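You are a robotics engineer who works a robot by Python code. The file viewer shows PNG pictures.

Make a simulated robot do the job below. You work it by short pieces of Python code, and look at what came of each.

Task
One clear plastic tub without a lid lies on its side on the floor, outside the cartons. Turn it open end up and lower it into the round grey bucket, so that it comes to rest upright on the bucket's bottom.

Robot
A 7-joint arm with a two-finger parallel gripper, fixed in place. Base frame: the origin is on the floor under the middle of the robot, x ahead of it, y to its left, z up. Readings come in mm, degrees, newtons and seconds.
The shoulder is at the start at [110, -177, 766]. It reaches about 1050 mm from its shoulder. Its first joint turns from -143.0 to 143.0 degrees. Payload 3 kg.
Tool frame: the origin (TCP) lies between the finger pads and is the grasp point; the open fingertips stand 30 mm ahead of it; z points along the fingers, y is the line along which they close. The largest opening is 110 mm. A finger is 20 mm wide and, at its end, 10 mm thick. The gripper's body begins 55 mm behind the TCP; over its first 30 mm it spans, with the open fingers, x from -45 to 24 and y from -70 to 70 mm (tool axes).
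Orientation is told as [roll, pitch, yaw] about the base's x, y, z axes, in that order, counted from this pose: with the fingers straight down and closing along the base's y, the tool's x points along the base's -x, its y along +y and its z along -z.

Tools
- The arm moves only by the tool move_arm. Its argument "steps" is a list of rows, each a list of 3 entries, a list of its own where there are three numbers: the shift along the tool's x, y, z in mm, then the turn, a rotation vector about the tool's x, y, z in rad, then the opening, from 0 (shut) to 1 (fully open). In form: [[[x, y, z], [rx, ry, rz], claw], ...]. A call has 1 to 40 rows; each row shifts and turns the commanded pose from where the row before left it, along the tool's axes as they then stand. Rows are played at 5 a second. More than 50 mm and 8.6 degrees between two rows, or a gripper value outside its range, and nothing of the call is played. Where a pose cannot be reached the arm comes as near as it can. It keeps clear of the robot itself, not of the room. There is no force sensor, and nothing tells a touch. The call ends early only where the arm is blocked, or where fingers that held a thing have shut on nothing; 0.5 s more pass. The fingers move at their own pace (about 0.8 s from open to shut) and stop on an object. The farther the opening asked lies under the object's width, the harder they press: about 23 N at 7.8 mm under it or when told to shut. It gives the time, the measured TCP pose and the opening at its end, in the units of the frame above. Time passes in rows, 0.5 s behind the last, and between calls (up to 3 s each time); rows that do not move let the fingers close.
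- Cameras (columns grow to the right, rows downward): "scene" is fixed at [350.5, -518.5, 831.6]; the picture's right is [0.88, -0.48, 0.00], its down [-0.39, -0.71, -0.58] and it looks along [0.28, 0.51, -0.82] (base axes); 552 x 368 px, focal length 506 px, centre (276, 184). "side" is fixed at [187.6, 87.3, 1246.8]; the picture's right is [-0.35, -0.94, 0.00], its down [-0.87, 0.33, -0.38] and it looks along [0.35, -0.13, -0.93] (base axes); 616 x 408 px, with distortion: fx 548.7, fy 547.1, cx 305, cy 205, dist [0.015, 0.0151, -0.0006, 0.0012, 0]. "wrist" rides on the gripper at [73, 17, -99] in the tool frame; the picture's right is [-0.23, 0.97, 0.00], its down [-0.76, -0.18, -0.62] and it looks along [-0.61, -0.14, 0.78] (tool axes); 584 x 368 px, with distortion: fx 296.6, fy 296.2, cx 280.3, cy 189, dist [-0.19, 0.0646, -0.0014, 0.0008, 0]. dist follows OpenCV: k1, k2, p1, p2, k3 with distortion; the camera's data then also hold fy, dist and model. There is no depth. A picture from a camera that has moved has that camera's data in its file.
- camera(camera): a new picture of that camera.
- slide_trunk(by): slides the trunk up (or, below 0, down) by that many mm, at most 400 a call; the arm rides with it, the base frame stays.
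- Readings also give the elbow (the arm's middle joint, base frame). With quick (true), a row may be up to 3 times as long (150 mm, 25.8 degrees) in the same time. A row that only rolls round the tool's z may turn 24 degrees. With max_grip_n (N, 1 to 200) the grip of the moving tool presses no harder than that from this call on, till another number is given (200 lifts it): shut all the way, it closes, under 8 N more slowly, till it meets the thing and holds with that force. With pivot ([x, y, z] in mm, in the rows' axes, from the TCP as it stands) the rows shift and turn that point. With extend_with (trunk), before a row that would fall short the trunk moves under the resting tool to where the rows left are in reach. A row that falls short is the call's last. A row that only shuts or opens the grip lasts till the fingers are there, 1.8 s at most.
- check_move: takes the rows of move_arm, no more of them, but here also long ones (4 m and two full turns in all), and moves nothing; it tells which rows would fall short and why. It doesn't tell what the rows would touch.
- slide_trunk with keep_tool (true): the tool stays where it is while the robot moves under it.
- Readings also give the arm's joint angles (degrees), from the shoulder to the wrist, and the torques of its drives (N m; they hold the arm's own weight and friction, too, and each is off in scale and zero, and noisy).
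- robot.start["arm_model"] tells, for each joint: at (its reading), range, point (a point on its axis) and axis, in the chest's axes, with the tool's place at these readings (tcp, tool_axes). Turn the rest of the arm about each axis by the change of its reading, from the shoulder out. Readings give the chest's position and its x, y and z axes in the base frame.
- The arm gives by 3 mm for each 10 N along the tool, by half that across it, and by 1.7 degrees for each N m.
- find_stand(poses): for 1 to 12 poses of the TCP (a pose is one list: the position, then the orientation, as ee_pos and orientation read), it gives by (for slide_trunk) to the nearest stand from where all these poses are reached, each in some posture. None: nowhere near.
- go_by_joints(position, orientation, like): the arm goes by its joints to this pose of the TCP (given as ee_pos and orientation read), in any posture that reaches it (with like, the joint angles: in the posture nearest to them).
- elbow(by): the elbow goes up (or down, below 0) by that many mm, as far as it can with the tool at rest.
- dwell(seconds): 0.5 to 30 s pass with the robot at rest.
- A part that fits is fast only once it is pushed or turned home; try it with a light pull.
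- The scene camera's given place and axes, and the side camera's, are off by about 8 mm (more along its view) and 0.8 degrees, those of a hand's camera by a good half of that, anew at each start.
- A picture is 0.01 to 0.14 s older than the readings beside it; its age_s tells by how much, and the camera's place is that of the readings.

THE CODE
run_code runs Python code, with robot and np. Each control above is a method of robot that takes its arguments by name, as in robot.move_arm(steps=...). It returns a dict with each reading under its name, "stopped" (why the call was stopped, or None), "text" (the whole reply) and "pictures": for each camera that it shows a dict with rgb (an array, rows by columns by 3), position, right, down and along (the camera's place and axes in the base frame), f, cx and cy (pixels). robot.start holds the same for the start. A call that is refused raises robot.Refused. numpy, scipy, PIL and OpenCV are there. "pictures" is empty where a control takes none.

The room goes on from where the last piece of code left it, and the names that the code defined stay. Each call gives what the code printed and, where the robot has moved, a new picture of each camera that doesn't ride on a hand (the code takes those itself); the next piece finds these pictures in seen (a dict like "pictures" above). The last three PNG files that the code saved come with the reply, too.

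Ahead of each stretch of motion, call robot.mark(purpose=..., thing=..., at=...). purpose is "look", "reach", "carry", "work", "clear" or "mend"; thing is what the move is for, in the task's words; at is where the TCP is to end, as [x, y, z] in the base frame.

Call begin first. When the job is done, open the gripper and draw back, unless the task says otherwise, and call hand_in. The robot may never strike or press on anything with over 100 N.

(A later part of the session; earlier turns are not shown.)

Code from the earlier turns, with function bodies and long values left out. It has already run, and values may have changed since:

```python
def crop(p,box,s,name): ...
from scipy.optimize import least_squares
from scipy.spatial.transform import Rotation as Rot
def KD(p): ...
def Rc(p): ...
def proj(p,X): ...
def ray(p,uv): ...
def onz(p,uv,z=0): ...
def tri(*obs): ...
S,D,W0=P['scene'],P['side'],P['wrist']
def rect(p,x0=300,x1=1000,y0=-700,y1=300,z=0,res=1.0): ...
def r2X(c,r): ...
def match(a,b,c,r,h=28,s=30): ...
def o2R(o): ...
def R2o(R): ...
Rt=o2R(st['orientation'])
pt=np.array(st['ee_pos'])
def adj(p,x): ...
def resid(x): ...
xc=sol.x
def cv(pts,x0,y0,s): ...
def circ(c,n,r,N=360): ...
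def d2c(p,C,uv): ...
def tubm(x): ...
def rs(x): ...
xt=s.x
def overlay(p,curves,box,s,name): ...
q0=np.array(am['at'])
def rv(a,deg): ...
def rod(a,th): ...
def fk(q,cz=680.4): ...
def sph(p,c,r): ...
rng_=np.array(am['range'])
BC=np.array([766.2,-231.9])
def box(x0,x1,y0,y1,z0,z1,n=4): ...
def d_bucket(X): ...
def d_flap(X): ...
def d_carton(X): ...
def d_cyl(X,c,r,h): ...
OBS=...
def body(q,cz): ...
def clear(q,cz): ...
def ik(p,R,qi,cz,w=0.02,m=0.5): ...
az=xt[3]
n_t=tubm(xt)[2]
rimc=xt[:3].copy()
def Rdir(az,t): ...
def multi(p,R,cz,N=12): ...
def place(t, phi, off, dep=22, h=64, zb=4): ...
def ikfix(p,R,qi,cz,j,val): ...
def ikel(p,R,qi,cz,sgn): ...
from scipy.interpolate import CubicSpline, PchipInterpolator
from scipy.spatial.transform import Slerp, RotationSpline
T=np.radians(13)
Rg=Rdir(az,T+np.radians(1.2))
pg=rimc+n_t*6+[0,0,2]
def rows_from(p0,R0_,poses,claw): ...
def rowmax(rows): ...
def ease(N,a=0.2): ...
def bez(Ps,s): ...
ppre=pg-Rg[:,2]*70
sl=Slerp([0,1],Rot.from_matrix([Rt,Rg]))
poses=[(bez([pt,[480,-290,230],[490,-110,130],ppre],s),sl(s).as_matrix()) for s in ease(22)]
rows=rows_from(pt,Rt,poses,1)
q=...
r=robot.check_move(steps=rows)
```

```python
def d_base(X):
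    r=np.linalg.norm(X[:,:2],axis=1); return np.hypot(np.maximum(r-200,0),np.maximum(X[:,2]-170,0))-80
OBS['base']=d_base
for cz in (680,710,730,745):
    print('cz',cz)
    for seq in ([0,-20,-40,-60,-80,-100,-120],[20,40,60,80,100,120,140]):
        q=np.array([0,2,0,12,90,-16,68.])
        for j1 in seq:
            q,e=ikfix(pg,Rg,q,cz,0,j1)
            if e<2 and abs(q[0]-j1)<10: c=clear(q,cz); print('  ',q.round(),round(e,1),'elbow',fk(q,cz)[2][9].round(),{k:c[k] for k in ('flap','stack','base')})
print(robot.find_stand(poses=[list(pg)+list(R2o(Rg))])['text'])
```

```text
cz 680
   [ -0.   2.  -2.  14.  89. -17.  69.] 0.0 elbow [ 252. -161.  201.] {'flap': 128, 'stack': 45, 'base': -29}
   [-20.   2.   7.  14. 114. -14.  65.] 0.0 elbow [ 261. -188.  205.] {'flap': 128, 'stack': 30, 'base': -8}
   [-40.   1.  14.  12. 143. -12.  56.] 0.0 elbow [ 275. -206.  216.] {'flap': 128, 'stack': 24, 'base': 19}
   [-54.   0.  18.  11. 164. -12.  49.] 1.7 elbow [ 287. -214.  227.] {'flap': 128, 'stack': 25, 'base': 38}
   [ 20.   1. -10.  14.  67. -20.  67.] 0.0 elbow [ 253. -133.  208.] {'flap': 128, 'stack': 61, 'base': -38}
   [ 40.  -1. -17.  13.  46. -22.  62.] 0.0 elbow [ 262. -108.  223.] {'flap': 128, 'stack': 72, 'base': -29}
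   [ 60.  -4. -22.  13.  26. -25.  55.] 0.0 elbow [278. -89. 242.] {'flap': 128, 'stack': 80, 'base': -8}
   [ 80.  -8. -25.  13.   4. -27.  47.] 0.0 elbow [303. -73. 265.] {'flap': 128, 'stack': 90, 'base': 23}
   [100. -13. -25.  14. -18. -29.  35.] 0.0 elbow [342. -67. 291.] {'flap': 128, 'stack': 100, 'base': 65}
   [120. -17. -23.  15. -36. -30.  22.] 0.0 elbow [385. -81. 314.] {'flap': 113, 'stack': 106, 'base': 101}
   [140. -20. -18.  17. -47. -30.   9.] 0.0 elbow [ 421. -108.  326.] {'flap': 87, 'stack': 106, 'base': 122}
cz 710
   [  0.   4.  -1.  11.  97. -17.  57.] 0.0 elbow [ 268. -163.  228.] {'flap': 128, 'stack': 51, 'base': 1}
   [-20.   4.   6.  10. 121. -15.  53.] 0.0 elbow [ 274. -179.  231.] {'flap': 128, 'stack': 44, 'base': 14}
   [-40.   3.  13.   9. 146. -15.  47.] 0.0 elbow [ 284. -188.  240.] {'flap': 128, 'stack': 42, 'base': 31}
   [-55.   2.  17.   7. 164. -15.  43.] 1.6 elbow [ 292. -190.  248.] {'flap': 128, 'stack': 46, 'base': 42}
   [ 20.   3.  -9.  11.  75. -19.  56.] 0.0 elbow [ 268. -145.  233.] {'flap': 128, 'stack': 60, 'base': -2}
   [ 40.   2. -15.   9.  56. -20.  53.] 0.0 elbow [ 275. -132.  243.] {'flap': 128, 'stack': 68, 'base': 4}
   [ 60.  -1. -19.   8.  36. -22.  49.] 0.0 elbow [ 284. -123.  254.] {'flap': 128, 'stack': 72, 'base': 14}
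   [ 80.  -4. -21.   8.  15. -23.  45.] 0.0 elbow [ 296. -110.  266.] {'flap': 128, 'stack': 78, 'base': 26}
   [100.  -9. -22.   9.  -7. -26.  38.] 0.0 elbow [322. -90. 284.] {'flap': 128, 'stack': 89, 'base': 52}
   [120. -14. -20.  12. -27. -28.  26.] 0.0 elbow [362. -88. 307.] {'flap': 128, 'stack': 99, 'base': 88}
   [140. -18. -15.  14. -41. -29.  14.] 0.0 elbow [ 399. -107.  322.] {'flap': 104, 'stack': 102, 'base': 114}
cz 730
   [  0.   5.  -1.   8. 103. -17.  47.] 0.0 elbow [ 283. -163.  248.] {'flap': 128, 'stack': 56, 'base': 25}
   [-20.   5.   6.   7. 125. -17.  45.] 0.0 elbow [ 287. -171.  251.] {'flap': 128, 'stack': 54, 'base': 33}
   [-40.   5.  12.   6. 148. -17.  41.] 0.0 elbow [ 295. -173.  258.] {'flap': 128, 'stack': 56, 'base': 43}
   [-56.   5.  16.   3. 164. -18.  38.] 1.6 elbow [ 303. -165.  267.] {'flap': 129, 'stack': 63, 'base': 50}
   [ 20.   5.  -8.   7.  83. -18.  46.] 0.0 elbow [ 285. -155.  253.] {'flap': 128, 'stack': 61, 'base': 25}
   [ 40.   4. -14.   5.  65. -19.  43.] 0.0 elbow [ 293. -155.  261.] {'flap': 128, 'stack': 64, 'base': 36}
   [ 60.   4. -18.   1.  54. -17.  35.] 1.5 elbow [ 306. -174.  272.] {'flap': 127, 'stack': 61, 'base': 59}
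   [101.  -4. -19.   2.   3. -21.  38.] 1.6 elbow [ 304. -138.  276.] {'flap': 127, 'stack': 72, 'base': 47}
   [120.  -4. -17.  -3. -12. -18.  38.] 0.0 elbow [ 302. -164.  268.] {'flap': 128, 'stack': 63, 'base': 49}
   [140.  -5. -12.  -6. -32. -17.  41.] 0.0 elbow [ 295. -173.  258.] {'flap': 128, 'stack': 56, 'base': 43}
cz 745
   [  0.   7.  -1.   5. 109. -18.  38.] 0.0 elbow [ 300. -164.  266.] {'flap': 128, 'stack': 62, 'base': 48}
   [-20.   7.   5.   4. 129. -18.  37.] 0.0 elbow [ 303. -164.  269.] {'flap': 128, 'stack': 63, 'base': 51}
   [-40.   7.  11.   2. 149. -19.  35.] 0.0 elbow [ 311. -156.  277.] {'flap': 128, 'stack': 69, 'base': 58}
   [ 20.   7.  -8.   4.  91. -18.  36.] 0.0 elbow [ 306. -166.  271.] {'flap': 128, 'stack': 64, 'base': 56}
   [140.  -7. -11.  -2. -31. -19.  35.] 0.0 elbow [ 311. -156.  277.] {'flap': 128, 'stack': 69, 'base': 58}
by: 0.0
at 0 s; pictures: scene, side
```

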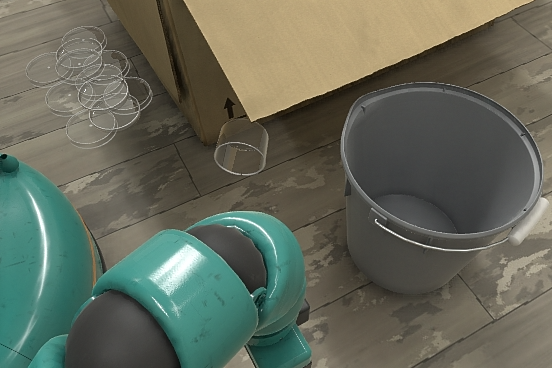

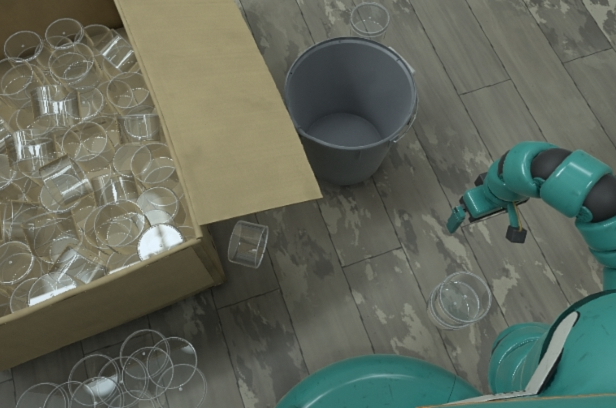

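```python
u=np.array([np.cos(az),np.sin(az),0]); K_=np.array([0,0,1.])
CZ=735
Rpre=Rdir(az,np.radians(24)); ppre=pg-u*45+K_*42
sl=Slerp([0,1],Rot.from_matrix([Rt,Rpre]))
A1=[(bez([pt,[470,-280,255],ppre-u*70+K_*75,ppre],s),sl(s).as_matrix()) for s in ease(22)]
sl=Slerp([0,1],Rot.from_matrix([Rpre,Rg]))
A2=[(bez([ppre,pg-u*18+K_*12,pg],s),sl(s).as_matrix()) for s in ease(7,0.35)]
pp,Rp=place(T,np.radians(-5),27,dep=6)
ph=np.r_[BC+[15,-1],355]
sl=Slerp([0,1],Rot.from_matrix([Rg,Rp]))
wp=np.array([pg,pg-u*12+K_*25,[545,-5,125],[512,-95,205],[512,-175,295],[580,-220,365],[690,-232,372],ph])
sc=np.r_[0,np.cumsum(np.linalg.norm(np.diff(wp,axis=0),axis=1))]; cs_=CubicSpline(sc/sc[-1],wp); print('len',sc[-1])
A3=[(cs_(s),sl(min(1,s/0.85)).as_matrix()) for s in ease(30)]
TP=(np.vstack([c[::15] for c in tubm(xt)[:2]])-pg)@Rg
def sim(poses,q,cz,tub=False,pr=True):
    for p,R in poses:
        q,e=ik(p,R,q,cz,m=0)
        s={k:int(f(p+TP@R.T).min()) for k,f in OBS.items() if k in('bucket','flap','floor')} if tub else ''
        if pr: print(p.round(),q.round(),round(e,1),list(clear(q,cz).values()),s)
    return q
print(list(OBS))
q,_=ik(pt,Rt,q0,CZ,m=0)
q=sim(A1,q,CZ); print(); q=sim(A2,q,CZ); print(); q=sim(A3,q,CZ,True)
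print(rowmax(rows_from(pg,Rg,A3,0)))
A4=[(bez([ph-K_*125,pp],s),Rp) for s in ease(10)]
q=sim(A4,q,CZ-125,True)
```

```text
len 658.4910700796779
['bucket', 'flap', 'carton', 'floor', 'stack', 'base']
[ 419. -355.  272.] [ 29.   5.  36.  34.  87. -38.  18.] 0.0 [181, 231, 439, 241, 104, 195] 
[ 422. -349.  270.] [ 27.   5.  35.  33.  88. -38.  20.] 0.0 [176, 224, 432, 238, 107, 195] 
[ 428. -340.  268.] [ 25.   5.  35.  32.  88. -38.  24.] 0.0 [167, 213, 422, 232, 113, 193] 
[ 435. -325.  264.] [ 22.   5.  34.  31.  89. -38.  28.] 0.0 [155, 197, 407, 225, 105, 191] 
[ 443. -306.  258.] [ 19.   5.  32.  30.  89. -39.  34.] 0.0 [140, 177, 386, 215, 92, 188] 
[ 451. -285.  251.] [ 17.   5.  31.  29.  89. -38.  40.] 0.0 [126, 156, 364, 206, 80, 184] 
[ 459. -262.  243.] [ 14.   4.  29.  28.  89. -38.  46.] 0.0 [113, 134, 343, 195, 73, 179] 
[ 467. -238.  235.] [ 12.   4.  28.  27.  88. -37.  52.] 0.0 [101, 113, 319, 185, 74, 173] 
[ 475. -213.  225.] [ 10.   4.  26.  27.  88. -36.  58.] 0.0 [90, 95, 297, 174, 83, 164] 
[ 482. -187.  215.] [  9.   3.  24.  26.  87. -35.  63.] 0.0 [81, 82, 275, 164, 96, 153] 
[ 490. -162.  205.] [  7.   3.  22.  25.  86. -34.  68.] 0.0 [72, 70, 255, 153, 110, 141] 
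[ 497. -136.  193.] [  5.   2.  20.  25.  84. -32.  72.] 0.0 [68, 66, 235, 143, 120, 128] 
[ 504. -111.  182.] [  4.   1.  18.  24.  82. -30.  77.] 0.0 [67, 60, 217, 133, 131, 115] 
[511. -87. 170.] [  2.   1.  16.  24.  80. -28.  80.] 0.0 [69, 41, 200, 123, 130, 100] 
[518. -65. 157.] [  0.   1.  14.  23.  78. -27.  84.] 0.0 [74, 28, 184, 114, 116, 82] 
[525. -44. 145.] [ -1.   0.  11.  23.  76. -25.  86.] 0.0 [85, 23, 157, 105, 103, 64] 
[532. -24. 132.] [ -2.   0.   9.  22.  75. -23.  88.] 0.0 [97, 29, 130, 96, 86, 47] 
[539.  -8. 119.] [ -3.  -0.   6.  21.  74. -20.  89.] 0.0 [109, 41, 105, 88, 71, 32] 
[545.   5. 109.] [ -3.  -0.   4.  20.  74. -19.  89.] 0.0 [121, 53, 86, 81, 62, 19] 
[549.  12. 101.] [ -3.   0.   3.  19.  74. -18.  89.] 0.0 [128, 63, 74, 77, 58, 10] 
[552.  16.  96.] [ -2.   0.   2.  18.  75. -17.  88.] 0.0 [130, 69, 67, 74, 57, 4] 
[553.  18.  94.] [ -2.   0.   1.  18.  75. -17.  88.] 0.0 [131, 71, 65, 73, 57, 2] 

[555.  20.  91.] [ -2.   0.   1.  18.  76. -17.  86.] 0.0 [132, 75, 62, 70, 56, 2] 
[559.  26.  83.] [ -1.   1.  -0.  16.  79. -17.  80.] 0.0 [134, 85, 56, 60, 54, 1] 
[565.  34.  73.] [  2.   2.  -1.  14.  83. -17.  71.] 0.0 [136, 98, 48, 48, 54, 4] 
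[570.  42.  64.] [  4.   3.  -3.  12.  87. -17.  62.] 0.0 [139, 110, 41, 37, 56, 9] 
[575.  49.  57.] [  7.   4.  -4.  10.  91. -17.  53.] 0.0 [141, 120, 34, 27, 57, 18] 
[578.  53.  53.] [  8.   5.  -4.   8.  94. -18.  47.] 0.0 [143, 126, 30, 22, 59, 27] 
[579.  54.  52.] [  9.   6.  -4.   7.  96. -18.  44.] 0.0 [144, 128, 28, 20, 60, 32] 

[579.  54.  55.] [  8.   5.  -4.   8.  94. -18.  47.] 0.0 [143, 124, 29, 24, 59, 28] {'bucket': 185, 'flap': 219, 'floor': 4}
[577.  51.  63.] [  6.   5.  -3.  10.  91. -18.  52.] 0.0 [141, 115, 32, 32, 58, 23] {'bucket': 183, 'flap': 211, 'floor': 11}
[573.  46.  74.] [  4.   4.  -2.  12.  88. -18.  58.] 0.0 [137, 102, 39, 43, 56, 20] {'bucket': 180, 'flap': 199, 'floor': 21}
[568.  38.  87.] [  1.   3.  -0.  14.  84. -19.  64.] 0.0 [131, 86, 50, 57, 54, 20] {'bucket': 175, 'flap': 185, 'floor': 32}
[560.  24. 102.] [ -0.   2.   2.  16.  81. -20.  69.] 0.0 [123, 67, 67, 71, 54, 23] {'bucket': 168, 'flap': 168, 'floor': 45}
[550.   5. 117.] [ -1.   1.   5.  18.  79. -21.  73.] 0.0 [111, 49, 93, 82, 61, 32] {'bucket': 158, 'flap': 149, 'floor': 57}
[540. -15. 133.] [ -1.   1.   7.  20.  78. -22.  76.] 0.0 [97, 35, 121, 92, 75, 43] {'bucket': 146, 'flap': 131, 'floor': 70}
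[532. -34. 149.] [ -1.   0.  10.  22.  78. -24.  77.] 0.0 [84, 29, 147, 104, 95, 57] {'bucket': 132, 'flap': 111, 'floor': 84}
[525. -54. 166.] [  1.   0.  13.  23.  79. -26.  78.] 0.0 [76, 32, 172, 118, 111, 73] {'bucket': 120, 'flap': 92, 'floor': 99}
[518. -73. 183.] [  2.   0.  15.  25.  80. -27.  78.] 0.0 [74, 42, 186, 132, 126, 91] {'bucket': 108, 'flap': 74, 'floor': 114}
[513. -92. 202.] [  4.   1.  17.  26.  82. -29.  78.] 0.0 [73, 34, 199, 148, 143, 107] {'bucket': 97, 'flap': 55, 'floor': 130}
[ 508. -111.  221.] [  7.   1.  20.  27.  83. -30.  77.] 0.0 [79, 28, 212, 165, 148, 121] {'bucket': 89, 'flap': 42, 'floor': 147}
[ 505. -129.  240.] [  9.   2.  22.  28.  86. -32.  75.] 0.0 [81, 27, 226, 184, 151, 135] {'bucket': 84, 'flap': 37, 'floor': 166}
[ 505. -147.  261.] [ 11.   3.  23.  29.  88. -33.  74.] 0.0 [83, 20, 240, 204, 153, 150] {'bucket': 78, 'flap': 44, 'floor': 185}
[ 508. -164.  281.] [ 12.   4.  25.  30.  89. -34.  72.] 0.0 [86, 26, 252, 224, 157, 164] {'bucket': 71, 'flap': 39, 'floor': 205}
[ 515. -180.  302.] [ 12.   6.  26.  30.  91. -36.  69.] 0.0 [85, 37, 265, 246, 169, 177] {'bucket': 67, 'flap': 36, 'floor': 226}
[ 528. -194.  322.] [ 11.   7.  27.  30.  91. -37.  66.] 0.0 [85, 53, 275, 269, 186, 188] {'bucket': 59, 'flap': 44, 'floor': 247}
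[ 544. -205.  341.] [  9.   8.  28.  29.  90. -38.  62.] 0.0 [86, 69, 285, 290, 209, 200] {'bucket': 43, 'flap': 58, 'floor': 267}
[ 565. -215.  357.] [  6.  10.  29.  29.  88. -39.  57.] 0.0 [85, 82, 292, 309, 236, 211] {'bucket': 35, 'flap': 72, 'floor': 285}
[ 588. -222.  368.] [ -0.  11.  32.  27.  86. -39.  50.] 0.0 [77, 92, 298, 323, 264, 223] {'bucket': 36, 'flap': 84, 'floor': 298}
[ 613. -227.  374.] [ -6.  11.  33.  26.  81. -39.  43.] 0.0 [74, 96, 301, 332, 292, 228] {'bucket': 41, 'flap': 92, 'floor': 307}
[ 639. -230.  376.] [-12.  12.  34.  25.  74. -39.  35.] 0.0 [74, 98, 303, 338, 296, 230] {'bucket': 47, 'flap': 98, 'floor': 312}
[ 667. -231.  375.] [-17.  12.  33.  23.  65. -39.  26.] 0.0 [75, 97, 305, 341, 296, 231] {'bucket': 50, 'flap': 102, 'floor': 315}
[ 695. -232.  371.] [-21.  13.  32.  21.  55. -38.  18.] 0.0 [81, 95, 306, 340, 296, 233] {'bucket': 51, 'flap': 104, 'floor': 314}
[ 721. -232.  367.] [-23.  15.  29.  19.  46. -38.  12.] 0.0 [86, 93, 306, 335, 301, 240] {'bucket': 63, 'flap': 103, 'floor': 309}
[ 743. -232.  362.] [-24.  16.  27.  17.  38. -37.   8.] 0.0 [91, 92, 306, 331, 310, 248] {'bucket': 77, 'flap': 103, 'floor': 304}
[ 759. -232.  359.] [-24.  17.  25.  16.  32. -36.   4.] 0.0 [93, 91, 306, 327, 320, 258] {'bucket': 90, 'flap': 103, 'floor': 301}
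[ 771. -233.  357.] [-23.  19.  23.  14.  27. -35.   2.] 0.0 [92, 90, 306, 325, 329, 266] {'bucket': 87, 'flap': 103, 'floor': 299}
[ 778. -233.  356.] [-23.  19.  22.  14.  25. -35.   1.] 0.0 [90, 90, 306, 324, 335, 272] {'bucket': 80, 'flap': 103, 'floor': 298}
[ 781. -233.  355.] [-22.  19.  22.  13.  24. -35.   0.] 0.0 [89, 90, 306, 324, 338, 275] {'bucket': 77, 'flap': 103, 'floor': 297}
(np.float64(28.1), np.float64(6.6))
[ 782. -233.  224.] [-22.  19.  21.  13.  23. -34.   0.] 0.0 [43, 78, 305, 192, 217, 158] {'bucket': 54, 'flap': 122, 'floor': 166}
[ 783. -233.  207.] [-21.  19.  20.  13.  22. -34.  -0.] 0.0 [34, 82, 305, 176, 212, 157] {'bucket': 51, 'flap': 132, 'floor': 150}
[ 784. -233.  187.] [-21.  19.  19.  12.  21. -32.  -0.] 0.0 [25, 91, 305, 155, 208, 156] {'bucket': 48, 'flap': 146, 'floor': 129}
[ 786. -233.  166.] [-19.  19.  18.  11.  20. -31.  -1.] 0.0 [22, 100, 305, 135, 205, 155] {'bucket': 44, 'flap': 161, 'floor': 109}
[ 787. -234.  146.] [-18.  19.  17.  11.  18. -30.  -1.] 0.0 [21, 104, 304, 114, 203, 156] {'bucket': 40, 'flap': 177, 'floor': 88}
[ 789. -234.  125.] [-16.  19.  15.   9.  16. -29.  -2.] 0.0 [20, 98, 302, 94, 203, 158] {'bucket': 37, 'flap': 194, 'floor': 68}
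[ 790. -234.  105.] [-14.  20.  13.   8.  14. -27.  -2.] 0.0 [20, 94, 300, 73, 204, 162] {'bucket': 33, 'flap': 212, 'floor': 47}
[ 792. -234.   84.] [-11.  20.  11.   7.  11. -25.  -3.] 0.0 [19, 91, 299, 53, 208, 169] {'bucket': 23, 'flap': 230, 'floor': 27}
[ 793. -234.   68.] [ -8.  21.   8.   5.   8. -24.  -3.] 0.0 [18, 90, 300, 37, 213, 176] {'bucket': 6, 'flap': 245, 'floor': 10}
[ 793. -234.   62.] [ -6.  21.   7.   4.   7. -23.  -3.] 0.0 [18, 91, 301, 31, 216, 181] {'bucket': 0, 'flap': 251, 'floor': 4}
at 0 s; pictures: none, as the robot has not moved
```

```python
def trial(poses,cz=680,qs=q0,p0=pt,R0_=Rt,last=10):
    rows=rows_from(p0,R0_,poses,1)
    print(robot.check_move(steps=rows)['text'][:150])
    q=qs.copy()
    for i,(p,R) in enumerate(poses):
        q,e=ik(p,R,q,cz,m=0)
        if i>=len(poses)-last: print(i+1,p.round(),q.round(),round(e,1),list(clear(q,cz).values()))
trial(A1+A2,last=13)
trial([(p+K_*25,R) for p,R in A1+A2],last=13)
# same arm postures as with the trunk 62 higher
for a_ in (60,):
    Rz=Rot.from_euler('z',-a_,degrees=True).as_matrix(); sh=np.array([109.2,-177,0])
    for dz in (55,62,68,75):
        ps=[]
        for i,(p,R) in enumerate(A1+A2):
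            f=min(1,(i+1)/15); Rz=Rot.from_euler('z',-a_*f,degrees=True).as_matrix()
            ps.append((sh+Rz@(p-sh)-K_*dz*min(1,(i+1)/3),Rz@R))
        print(dz,robot.check_move(steps=rows_from(pt,Rt,ps,1))['text'][:200])
```

```text
would fall short: row 24 (row 24: the arm would meet the robot's body; short by 9.0 mm and 1.0 degrees; another posture of the arm reaches the last po
17 [532. -24. 132.] [ -7.  -1.  15.  25.  83. -21. 101.] 0.0 [97, 29, 130, 96, 63, 40]
18 [539.  -8. 119.] [ -9.  -1.  13.  24.  80. -19. 104.] 0.0 [109, 41, 105, 88, 50, 21]
19 [545.   5. 109.] [-10.  -1.  10.  23.  78. -18. 105.] 0.0 [121, 53, 86, 81, 39, 5]
20 [549.  12. 101.] [-11.  -1.   9.  23.  77. -16. 106.] 0.0 [128, 63, 74, 77, 35, -6]
21 [552.  16.  96.] [-11.  -1.   8.  22.  76. -16. 107.] 0.0 [130, 69, 67, 74, 34, -13]
22 [553.  18.  94.] [-11.  -1.   7.  22.  76. -15. 107.] 0.0 [131, 71, 65, 73, 33, -15]
23 [555.  20.  91.] [-11.  -1.   7.  22.  77. -15. 105.] 0.0 [132, 75, 62, 70, 32, -17]
24 [559.  26.  83.] [-11.  -1.   6.  21.  80. -15.  99.] 0.0 [134, 85, 56, 60, 31, -21]
25 [565.  34.  73.] [-10.   0.   4.  19.  83. -15.  91.] 0.0 [136, 98, 48, 48, 31, -26]
26 [570.  42.  64.] [ -8.   1.   3.  17.  87. -15.  83.] 0.0 [139, 110, 41, 37, 34, -28]
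27 [575.  49.  57.] [ -6.   2.   1.  16.  90. -16.  75.] 0.0 [141, 120, 34, 27, 38, -28]
28 [578.  53.  53.] [ -4.   2.   0.  15.  93. -16.  70.] 0.0 [143, 126, 30, 22, 41, -27]
29 [579.  54.  52.] [ -4.   2.  -0.  14.  93. -16.  68.] 0.0 [144, 128, 28, 20, 42, -26]
would fall short: row 1, 24 (row 1: joint 3, 4, 6 at its end (1 is at the shoulder); short by 14.0 mm and 1.0 degrees; another posture of the arm reac
17 [532. -24. 157.] [ -7.  -1.  18.  26.  86. -21. 106.] 0.0 [88, 14, 130, 121, 77, 55]
18 [539.  -8. 144.] [-10.  -1.  15.  25.  82. -19. 110.] 0.0 [99, 20, 105, 113, 63, 38]
19 [545.   5. 134.] [-12.  -2.  13.  25.  79. -17. 112.] 0.0 [108, 30, 86, 106, 53, 21]
20 [549.  12. 126.] [-13.  -2.  12.  24.  78. -16. 114.] 0.0 [116, 39, 74, 102, 47, 10]
21 [552.  16. 121.] [-13.  -2.  11.  24.  77. -15. 115.] 0.0 [121, 45, 67, 99, 43, 2]
22 [553.  18. 119.] [-14.  -2.  10.  24.  76. -15. 115.] 0.0 [123, 48, 65, 98, 42, 0]
23 [555.  20. 116.] [-14.  -2.  10.  23.  77. -15. 113.] 0.0 [125, 51, 62, 95, 40, -3]
24 [559.  26. 108.] [-14.  -1.   9.  22.  80. -14. 108.] 0.0 [131, 60, 56, 85, 37, -8]
25 [565.  34.  98.] [-13.  -1.   7.  21.  83. -14. 100.] 0.0 [134, 73, 48, 73, 34, -16]
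26 [570.  42.  89.] [-12.   0.   5.  19.  87. -14.  91.] 0.0 [136, 85, 41, 62, 34, -21]
27 [575.  49.  82.] [-10.   1.   4.  18.  90. -15.  84.] 0.0 [138, 96, 34, 52, 37, -25]
28 [578.  53.  78.] [ -9.   1.   3.  17.  92. -15.  79.] 0.0 [140, 102, 30, 47, 39, -26]
29 [579.  54.  77.] [ -9.   1.   2.  17.  93. -15.  77.] 0.0 [140, 104, 28, 45, 40, -26]
55 would fall short: row 18, 21, 22, 23, 24, 25, 26, 27, 28, 29 (row 18: the arm would meet the robot's body; short by 22.0 mm and 7.0 degrees; another posture of the arm reaches the last pose; with exte
62 would fall short: row 18, 21, 22, 23, 24, 25, 26, 27, 28, 29 (row 18: the arm would meet the robot's body; short by 22.0 mm and 7.0 degrees; another posture of the arm reaches the last pose; with exte
68 would fall short: row 17, 20, 21, 22, 23, 24, 25, 26, 27, 28, 29 (row 17: the arm would meet the robot's body; short by 12.0 mm and 4.0 degrees; another posture of the arm reaches the last pose; with 
75 would fall short: row 17, 20, 21, 22, 23, 24, 25, 26, 27, 28, 29 (row 17: the arm would meet the robot's body; short by 21.0 mm and 7.0 degrees; another posture of the arm reaches the last pose; with
at 0 s; pictures: scene, side
```

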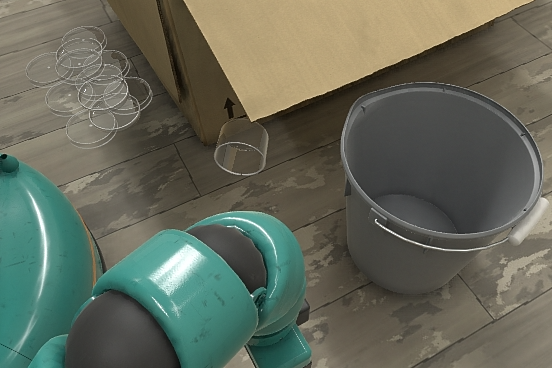

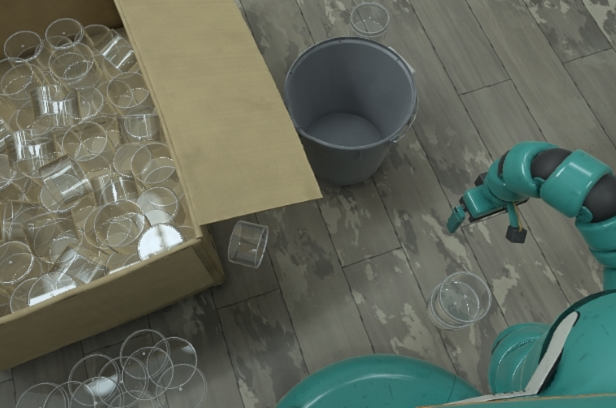

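```python
for dz in (0,30,45,55,70):
    print(dz,robot.find_stand(poses=[list(pp+K_*dz)+list(R2o(Rp))])['text'])
for z in (500,600,700,800,900):
    print(z,robot.find_stand(poses=[[790,-234,z]+list(R2o(Rp))])['text'])
sl=Slerp([0,1],Rot.from_matrix([Rt,Rp]))
for dz in (0,55,70):
    ps=[(bez([pt,[600,-260,300],ph],s),sl(s).as_matrix()) for s in ease(14)]+[(bez([ph,pp+K_*dz],s),Rp) for s in ease(12)]
    print(dz,robot.check_move(steps=rows_from(pt,Rt,ps,1))['text'])
```

```text
0 by: None
30 by: None
45 by: None
55 by: 0.0
70 by: 0.0
500 by: 0.0
600 by: 0.0
700 by: 100.0
800 by: 200.0
900 by: 300.0
0 would fall short: row 24, 25, 26 (row 24: the arm can't take that pose from this posture; short by 17.0 mm and 0.0 degrees; the last pose is in reach with the trunk moved by -50.0 mm; with extend_with the robot looks for a place from which the rows are in reach)
55 every row is in reach
70 every row is in reach
at 0 s; pictures: scene, side
```

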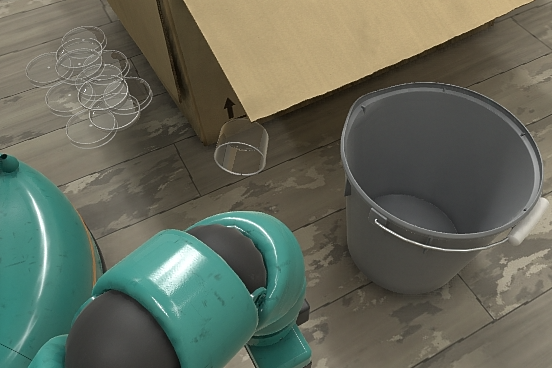

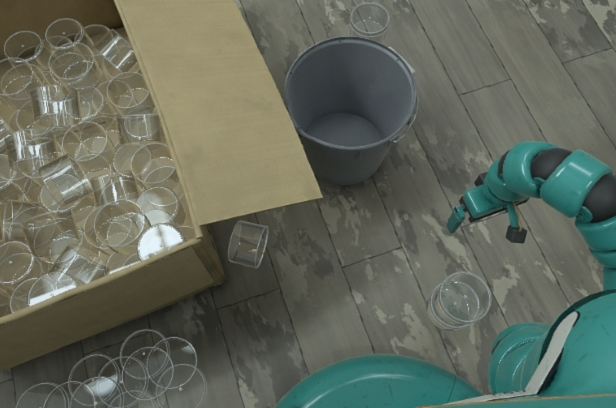

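```python
robot.mark(purpose='reach',thing='clear plastic tub lying on its side',at=[float(v) for v in pg])
r=robot.slide_trunk(by=58,keep_tool=True); print(r['text'])
def state(r): return np.array(r['ee_pos']),o2R(r['orientation']),np.array(r['joint angles']),r['chest position'][2]
p1,R1,q1,cz1=state(r); print(fk(q1,cz1)[0])
Rpre=Rdir(az,np.radians(24)); ppre=pg-u*38+K_*36
sl=Slerp([0,1],Rot.from_matrix([R1,Rpre]))
A1=[(bez([p1,[475,-280,240],ppre-u*30+[0,-45,48],ppre],s),sl(s).as_matrix()) for s in ease(21)]
sl=Slerp([0,1],Rot.from_matrix([Rpre,Rg]))
A2=[(bez([ppre,pg-u*16+K_*12,pg],s),sl(s).as_matrix()) for s in ease(6,0.35)]
print(rowmax(rows_from(p1,R1,A1,1)))
trial(A1+A2,cz1,q1,p1,R1,last=27)
```

```text
time: 1.7
ee_pos: [417.3, -356.3, 272.1]
orientation: [0.1, 0.2, 0.1]
finger_gap: 109.8
joint angles: [29.4, 4.4, 36.1, 33.8, 87.1, -37.3, 17.5]
joint torques: [-0.39, 11.63, 3.17, 0.86, -0.06, -0.11, -0.03]
elbow: [210.4, -421.5, 489.9]
trunk travel left (down, up): [-130.0, 760.0]
chest position: [1.2, -2.3, 737.5]
chest axes: [[1.0, 0.0, -0.0008], [0.0, 1.0, 0.0022], [0.0008, -0.0022, 1.0]]
[ 416.87 -356.17  273.1 ]
(np.float64(30.9), np.float64(7.8))
would fall short: row 20 (row 20: the arm would meet the robot's body; short by 5.0 mm and 2.0 degrees; another posture of the arm reaches the last po
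1 [ 419. -354.  271.] [ 28.   4.  36.  33.  87. -37.  18.] 0.0 [181, 230, 438, 240, 104, 197]
2 [ 423. -348.  269.] [ 26.   4.  35.  33.  87. -38.  20.] 0.0 [174, 223, 431, 236, 107, 196]
3 [ 430. -338.  264.] [ 24.   4.  34.  32.  87. -38.  24.] 0.0 [163, 211, 420, 228, 112, 194]
4 [ 439. -322.  257.] [ 20.   4.  33.  30.  87. -38.  29.] 0.0 [148, 193, 403, 218, 100, 191]
5 [ 449. -301.  248.] [ 17.   4.  32.  29.  87. -38.  34.] 0.0 [130, 173, 380, 205, 86, 187]
6 [ 459. -279.  239.] [ 14.   4.  30.  28.  86. -38.  40.] 0.0 [114, 151, 358, 192, 75, 182]
7 [ 469. -255.  228.] [ 11.   4.  28.  27.  85. -37.  46.] 0.0 [99, 129, 335, 179, 71, 177]
8 [ 479. -230.  216.] [  9.   4.  26.  26.  85. -37.  51.] 0.0 [86, 111, 312, 166, 77, 168]
9 [ 489. -204.  204.] [  7.   4.  24.  25.  83. -35.  56.] 0.0 [72, 96, 289, 153, 88, 158]
10 [ 498. -177.  192.] [  5.   3.  22.  24.  82. -34.  61.] 0.0 [62, 86, 267, 140, 106, 146]
11 [ 507. -150.  180.] [  4.   3.  20.  23.  81. -33.  66.] 0.0 [56, 81, 246, 129, 116, 133]
12 [ 515. -124.  167.] [  2.   2.  18.  23.  80. -31.  70.] 0.0 [53, 58, 226, 117, 128, 120]
13 [523. -98. 154.] [  1.   2.  15.  22.  78. -29.  74.] 0.0 [55, 38, 208, 107, 131, 105]
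14 [531. -73. 142.] [ -0.   2.  13.  21.  77. -27.  78.] 0.0 [65, 26, 190, 97, 116, 88]
15 [537. -50. 130.] [ -1.   1.  11.  21.  75. -25.  80.] 0.0 [79, 25, 162, 89, 99, 70]
16 [543. -28. 119.] [ -2.   1.   8.  20.  74. -23.  83.] 0.0 [93, 34, 133, 82, 82, 53]
17 [549.  -9. 108.] [ -3.   1.   6.  19.  74. -21.  84.] 0.0 [108, 48, 105, 75, 69, 38]
18 [553.   7.  99.] [ -2.   1.   3.  18.  74. -19.  85.] 0.0 [119, 61, 83, 71, 62, 23]
19 [555.  16.  93.] [ -2.   1.   2.  18.  75. -18.  85.] 0.0 [127, 70, 69, 68, 59, 14]
20 [557.  22.  89.] [ -2.   1.   1.  17.  75. -17.  85.] 0.0 [131, 76, 62, 67, 59, 7]
21 [557.  24.  88.] [ -2.   1.   1.  17.  75. -16.  85.] 0.0 [133, 78, 59, 67, 60, 4]
22 [559.  26.  85.] [ -1.   1.   0.  17.  77. -16.  82.] 0.0 [134, 82, 56, 63, 59, 4]
23 [564.  32.  76.] [  1.   2.  -1.  15.  80. -16.  75.] 0.0 [136, 93, 50, 53, 57, 5]
24 [569.  40.  67.] [  4.   3.  -2.  13.  85. -17.  65.] 0.0 [138, 106, 42, 40, 57, 9]
25 [574.  47.  59.] [  7.   4.  -4.  10.  90. -17.  55.] 0.0 [141, 117, 35, 30, 58, 19]
26 [578.  53.  54.] [  9.   5.  -4.   7.  94. -18.  46.] 0.0 [143, 125, 30, 22, 60, 30]
27 [579.  54.  52.] [ 10.   6.  -5.   6.  96. -18.  43.] 0.0 [144, 128, 28, 20, 60, 36]
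at 2 s; pictures: scene, side
```

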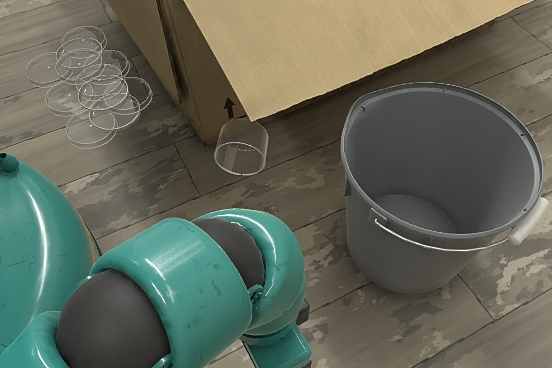

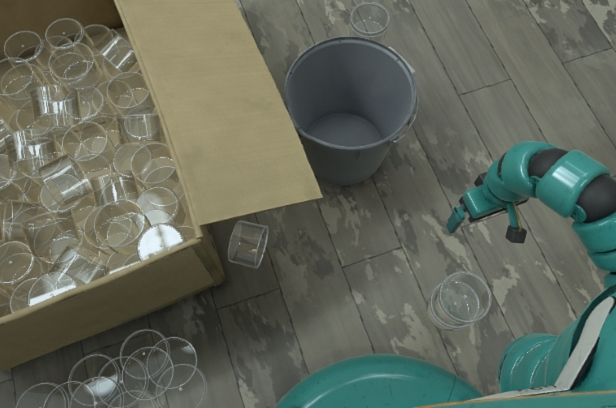

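```python
FP=np.vstack([box(-10,10,55,55,-55,30,12),box(-10,10,-55,-55,-55,30,12),box(-45,24,-50,50,-55,-55,8)])
def d_tub(p,R,c=None,n=None):
    c=rimc if c is None else c; n=n_t if n is None else n
    X=p+FP@R.T-c; a=X@n; r=np.linalg.norm(X-np.outer(a,n),axis=1)
    dr=r-50; da=np.maximum(-a,a-64)
    return np.where((dr>0)&(da>0),np.hypot(dr,da),np.maximum(dr,da)).min()
v=np.cross(K_,u)
def mk(back,up,tilt,daz,lat=0):
    Rpre=Rdir(az+np.radians(daz),np.radians(tilt)); ppre=pg-u*back+K_*up-v*lat
    sl=Slerp([0,1],Rot.from_matrix([R1,Rpre]))
    A1=[(bez([p1,[480,-280,235],ppre+[-12,-75,45],ppre],s),sl(s).as_matrix()) for s in ease(22)]
    sl=Slerp([0,1],Rot.from_matrix([Rpre,Rg]))
    A2=[(bez([ppre,pg],s),sl(s).as_matrix()) for s in ease(6,0.35)]
    return A1,A2
for prm in [(38,36,24,5,2),(38,36,24,9,3),(38,20,24,6,2),(38,15,22,8,3),(38,20,28,5,2),(38,20,26,10,3),(30,20,24,0,0),(38,10,22,0,0),(42,20,25,12,4)]:
    a1,a2=mk(*prm); q=q1.copy(); cl=[]
    for p,R in a1+a2:
        q,e=ik(p,R,q,cz1,m=0); cl.append(list(clear(q,cz1).values()))
    print(prm,np.min(cl,0),[round(float(d_tub(p,R)),1) for p,R in (a1+a2)[-8:]],robot.check_move(steps=rows_from(p1,R1,a1+a2,1))['text'][:110])
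```

```text
(38, 36, 24, 5, 2) [47 21 28 20 55 18] [10.0, 8.4, 6.8, 5.5, 4.8, 4.6, 4.8, 5.0] every row is in reach
(38, 36, 24, 9, 3) [44 20 28 20 54 26] [7.5, 6.2, 5.7, 4.8, 4.4, 4.6, 4.8, 5.0] every row is in reach
(38, 20, 24, 6, 2) [47 31 28 20 52 22] [5.4, 4.4, 4.2, 4.3, 4.5, 4.6, 4.8, 5.0] every row is in reach
(38, 15, 22, 8, 3) [44 36 28 20 46 29] [4.5, 3.8, 3.9, 4.1, 4.4, 4.4, 4.8, 5.0] every row is in reach
(38, 20, 28, 5, 2) [49 27 28 20 57 19] [6.1, 5.1, 4.8, 4.7, 4.8, 4.6, 4.9, 5.0] would fall short: row 25 (row 25: the arm would meet the robot's body; short by 8.0 mm and 3.0 degrees; anothe
(38, 20, 26, 10, 3) [43 27 28 20 54 29] [3.8, 3.0, 3.1, 3.5, 3.9, 4.4, 4.8, 5.0] every row is in reach
(30, 20, 24, 0, 0) [49 30 28 20 58  6] [4.9, 5.0, 5.0, 5.0, 5.0, 5.0, 5.0, 5.0] would fall short: row 21 (row 21: the arm would meet the robot's body; short by 5.0 mm and 3.0 degrees; anothe
(38, 10, 22, 0, 0) [50 43 28 20 43  4] [6.5, 5.7, 5.1, 5.0, 5.0, 5.0, 5.0, 5.0] would fall short: row 20 (row 20: the arm would meet the robot's body; short by 4.0 mm and 2.0 degrees; anothe
(42, 20, 25, 12, 4) [42 29 28 20 51 32] [3.6, 2.8, 2.9, 3.3, 3.9, 4.4, 4.7, 5.0] every row is in reach
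at 2 s; pictures: scene, side
```

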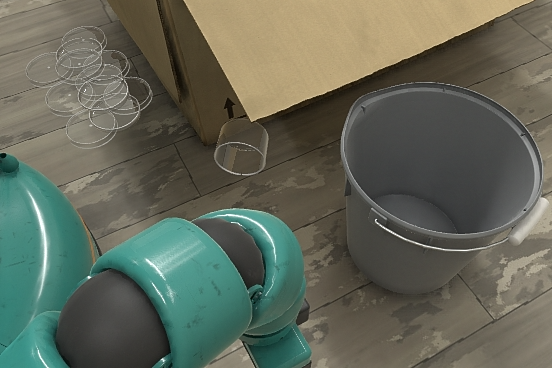

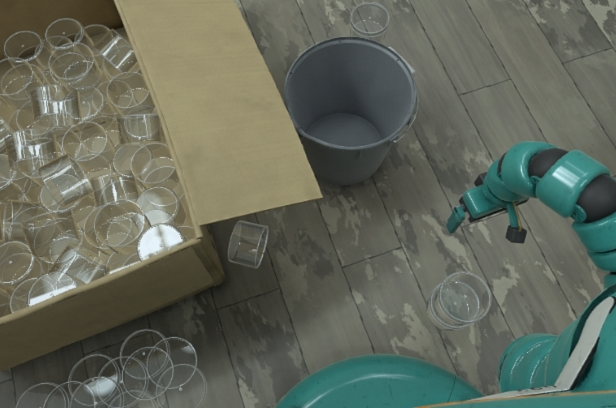

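```python
a1,a2=mk(50,28,24,11,3); q=q1.copy(); cl=[]
for p,R in a1+a2:
    q,e=ik(p,R,q,cz1,m=0); cl.append(list(clear(q,cz1).values()))
dt=[round(float(d_tub(p,R)),1) for p,R in a1]
tx=robot.check_move(steps=rows_from(p1,R1,a1+a2,1))['text']
print(np.min(cl,0),dt,tx,rowmax(rows_from(p1,R1,a1,1)))
def wrist():
    return adj(robot.camera(camera='wrist')['pictures']['wrist'],xc[12:])
if tx.startswith('every') and np.min(cl)>=19 and min(dt)>9:
    r=robot.move_arm(steps=rows_from(p1,R1,a1,1)); print(r['text'])
    pc,Rcmd=a1[-1]; print('cmd',pc,R2o(Rcmd))
    p2,R2,q2,cz2=state(r); print(fk(q2,cz2)[0],clear(q2,cz2))
    W1=wrist(); overlay(W1,tubm(xt)[:2],(0,0,584,368),2,'a.png'); crop(W1,(150,0,430,240),5,'b.png')
```

```text
[45 30 28 20 47 29] [402.3, 394.8, 382.2, 364.0, 341.2, 317.0, 291.9, 266.0, 239.0, 212.0, 185.2, 159.2, 134.0, 110.1, 87.6, 67.0, 48.3, 32.1, 20.5, 13.3, 9.3, 7.8] every row is in reach (np.float64(28.6), np.float64(7.0))
at 2 s; pictures: scene, side
```

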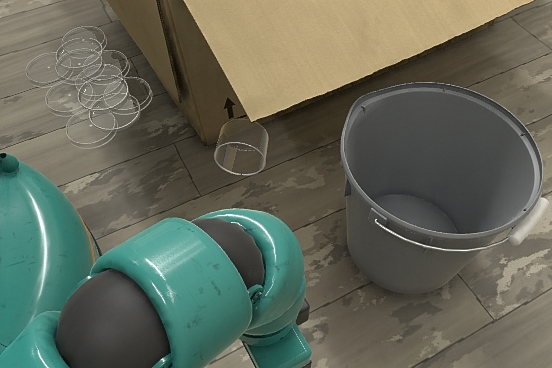

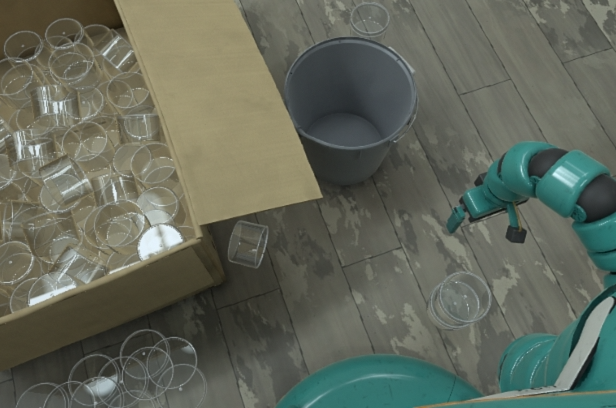

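```python
a1,a2=mk(54,31,24,11,3); q=q1.copy(); cl=[]
for p,R in a1+a2:
    q,e=ik(p,R,q,cz1,m=0); cl.append(list(clear(q,cz1).values()))
dt=[round(float(d_tub(p,R)),1) for p,R in a1]
tx=robot.check_move(steps=rows_from(p1,R1,a1+a2,1))['text']
print(np.min(cl,0),dt[-4:],tx,rowmax(rows_from(p1,R1,a1,1)))
if tx.startswith('every') and np.min(cl)>=19 and min(dt)>9:
    r=robot.move_arm(steps=rows_from(p1,R1,a1,1)); print(r['text'])
    pc,Rcmd=a1[-1]; print('cmd',pc,R2o(Rcmd))
    p2,R2,q2,cz2=state(r); print(fk(q2,cz2)[0],clear(q2,cz2))
    W1=wrist(); overlay(W1,tubm(xt)[:2],(0,0,584,368),2,'a.png'); crop(W1,(150,0,430,240),5,'b.png')
```

```text
[46 31 28 20 45 27] [24.5, 17.1, 13.0, 11.5] every row is in reach (np.float64(28.2), np.float64(7.0))
time: 6.8
ee_pos: [553.0, 7.6, 82.4]
orientation: [0.7, 66.0, -114.2]
finger_gap: 109.8
joint angles: [-7.1, 2.5, 6.2, 14.8, 87.9, -19.6, 77.0]
joint torques: [0.51, 12.28, 1.18, 6.53, 1.14, -0.28, -0.03]
elbow: [263.2, -219.1, 268.0]
joints allow a turn about the tool's z of: [90.0, -250.0]
trunk travel left (down, up): [-130.0, 760.0]
chest position: [0.6, -1.4, 738.5]
chest axes: [[1.0, 0.0, -0.0011], [0.0, 1.0, 0.0013], [0.0011, -0.0013, 1.0]]
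cmd [550.23   8.85  82.89] [  -0.     66.   -114.72]
[550.59   7.95  82.35] {'bucket': 119, 'flap': 78, 'carton': 84, 'floor': 61, 'stack': 47, 'base': 43}
at 7 s; pictures: scene, side, a.png, b.png
```

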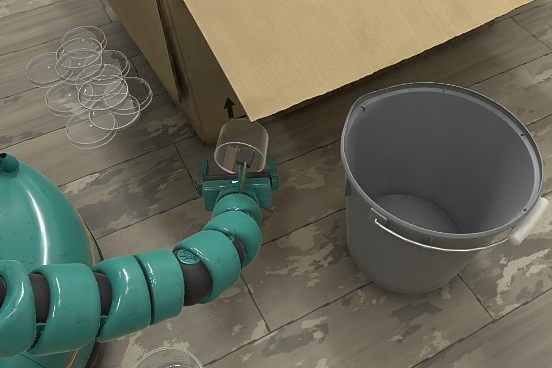

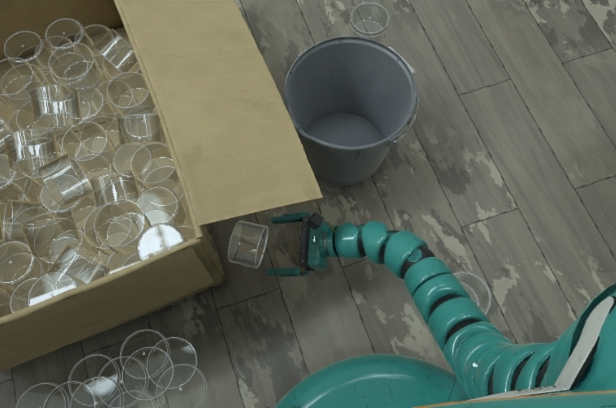

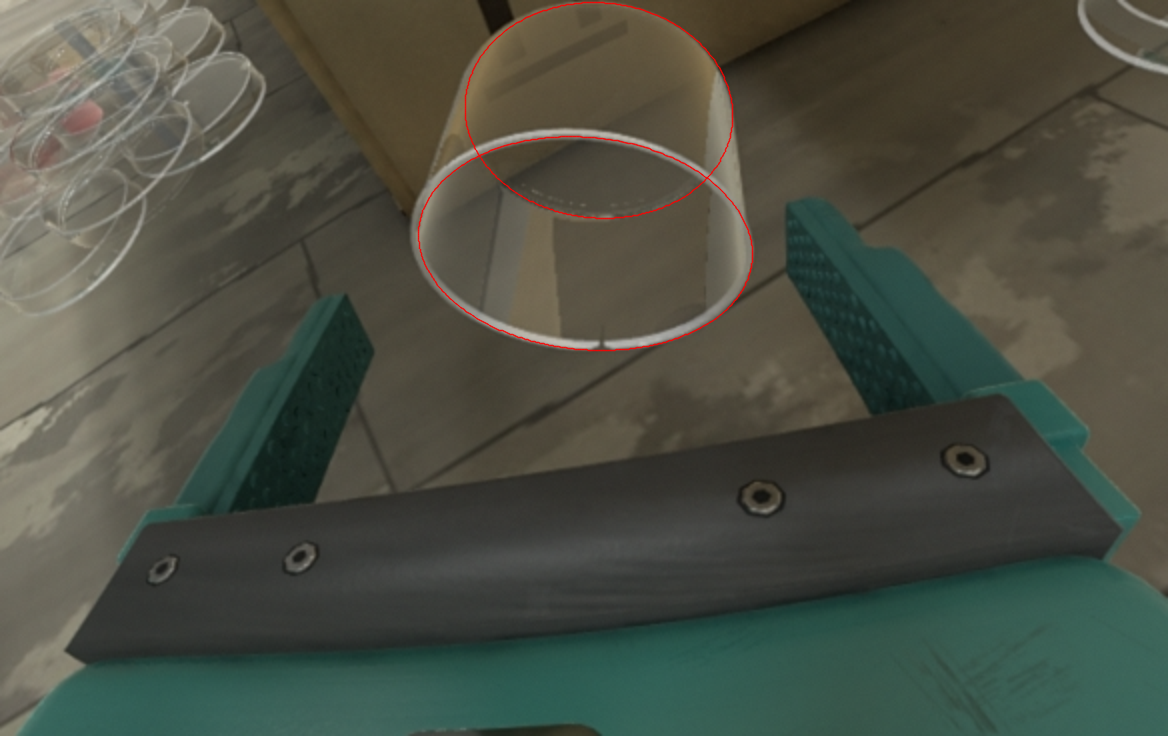

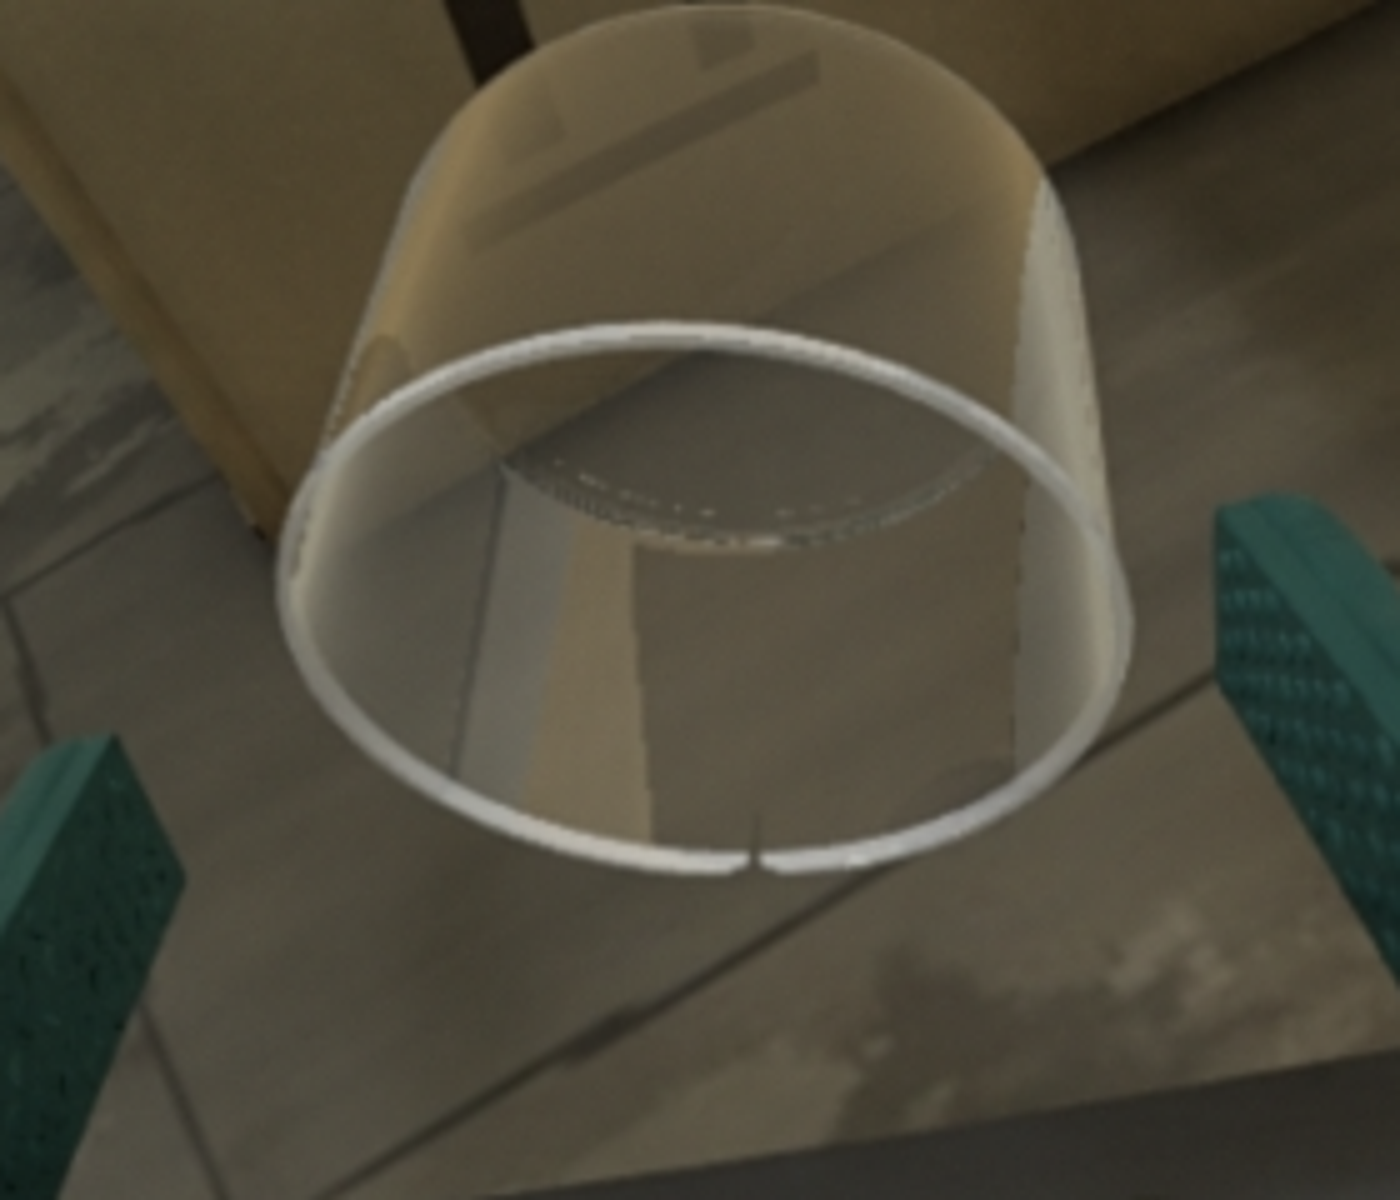

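```python
rr=robot.camera(camera='wrist'); print(rr['text']); Wr=rr['pictures']['wrist']
camT=(W0['position']-pt)@Rt; camR=Rc(W0)@Rt
def tool_from_cam(Wr):
    R=Rc(Wr).T@camR; U,_,Vt=np.linalg.svd(R); R=U@Vt; return Wr['position']-R@camT,R
pa,Ra=tool_from_cam(Wr); print(pa,R2o(Ra))
rimW=cv([(292,590),(310,500),(380,415),(480,362),(600,335),(720,335),(850,365),(960,412),(1060,485),(1115,580),(1112,670),(1050,760),(950,828),(830,862),(700,863),(580,842),(460,795),(360,720),(310,650)],150,0,5)
botW=cv([(430,160),(500,80),(600,25),(730,5),(850,28),(960,85),(1040,175),(560,503),(660,535),(770,543),(900,520)],150,0,5)
def rs2(x,w):
    a,b,n=tubm(x); return np.r_[w*rs(x),d2c(W1,a,rimW),d2c(W1,b,botW),(x[2]-x[5]-1.3)*2,(x[5]-49)*1]
for w in (0,1):
    s=least_squares(rs2,xt,args=(w,)); x2=s.x
    print(x2[:3],np.degrees(x2[3:5]),x2[5:],np.abs(s.fun).max(),'lat',(x2[:3]-rimc)@v)
crop(W1,(480,0,584,70),8,'a.png')
S1,D1=adj(seen['scene'],xc[:6]),adj(seen['side'],xc[6:12])
def fing(p,R,g=55): return [p+np.array([[10,s*g,-55],[10,s*g,30],[-10,s*g,30],[-10,s*g,-55]])@R.T for s in (1,-1)]
ch=fk(q2,cz2)[2]
overlay(D1,fing(p2,R2)+list(tubm(x2)[:2])+[sph(D1,c,42) for c in (ch[8:-1]+ch[9:])/2]+[sph(D1,p2+R2@[80,19,-108],22)],(215,190,500,340),5,'b.png')
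overlay(S1,fing(p2,R2)+list(tubm(x2)[:2])+[sph(S1,c,42) for c in (ch[8:-1]+ch[9:])/2]+[sph(S1,p2+R2@[80,19,-108],22)],(80,100,310,368),5,'c.png')
```

```text
taken
[552.64   7.01  85.06] [   1.1    65.93 -113.86]
[575.82  51.46  50.15] [54.21 -0.97] [48.86 60.84 47.39] 0.8888646666836777 lat 1.1017407511420514
[575.75  51.1   50.27] [54.24 -1.1 ] [48.84 61.34 47.34] 1.2612521286599347 lat 0.9546158105184228
at 7 s; pictures: a.png, b.png, c.png
```

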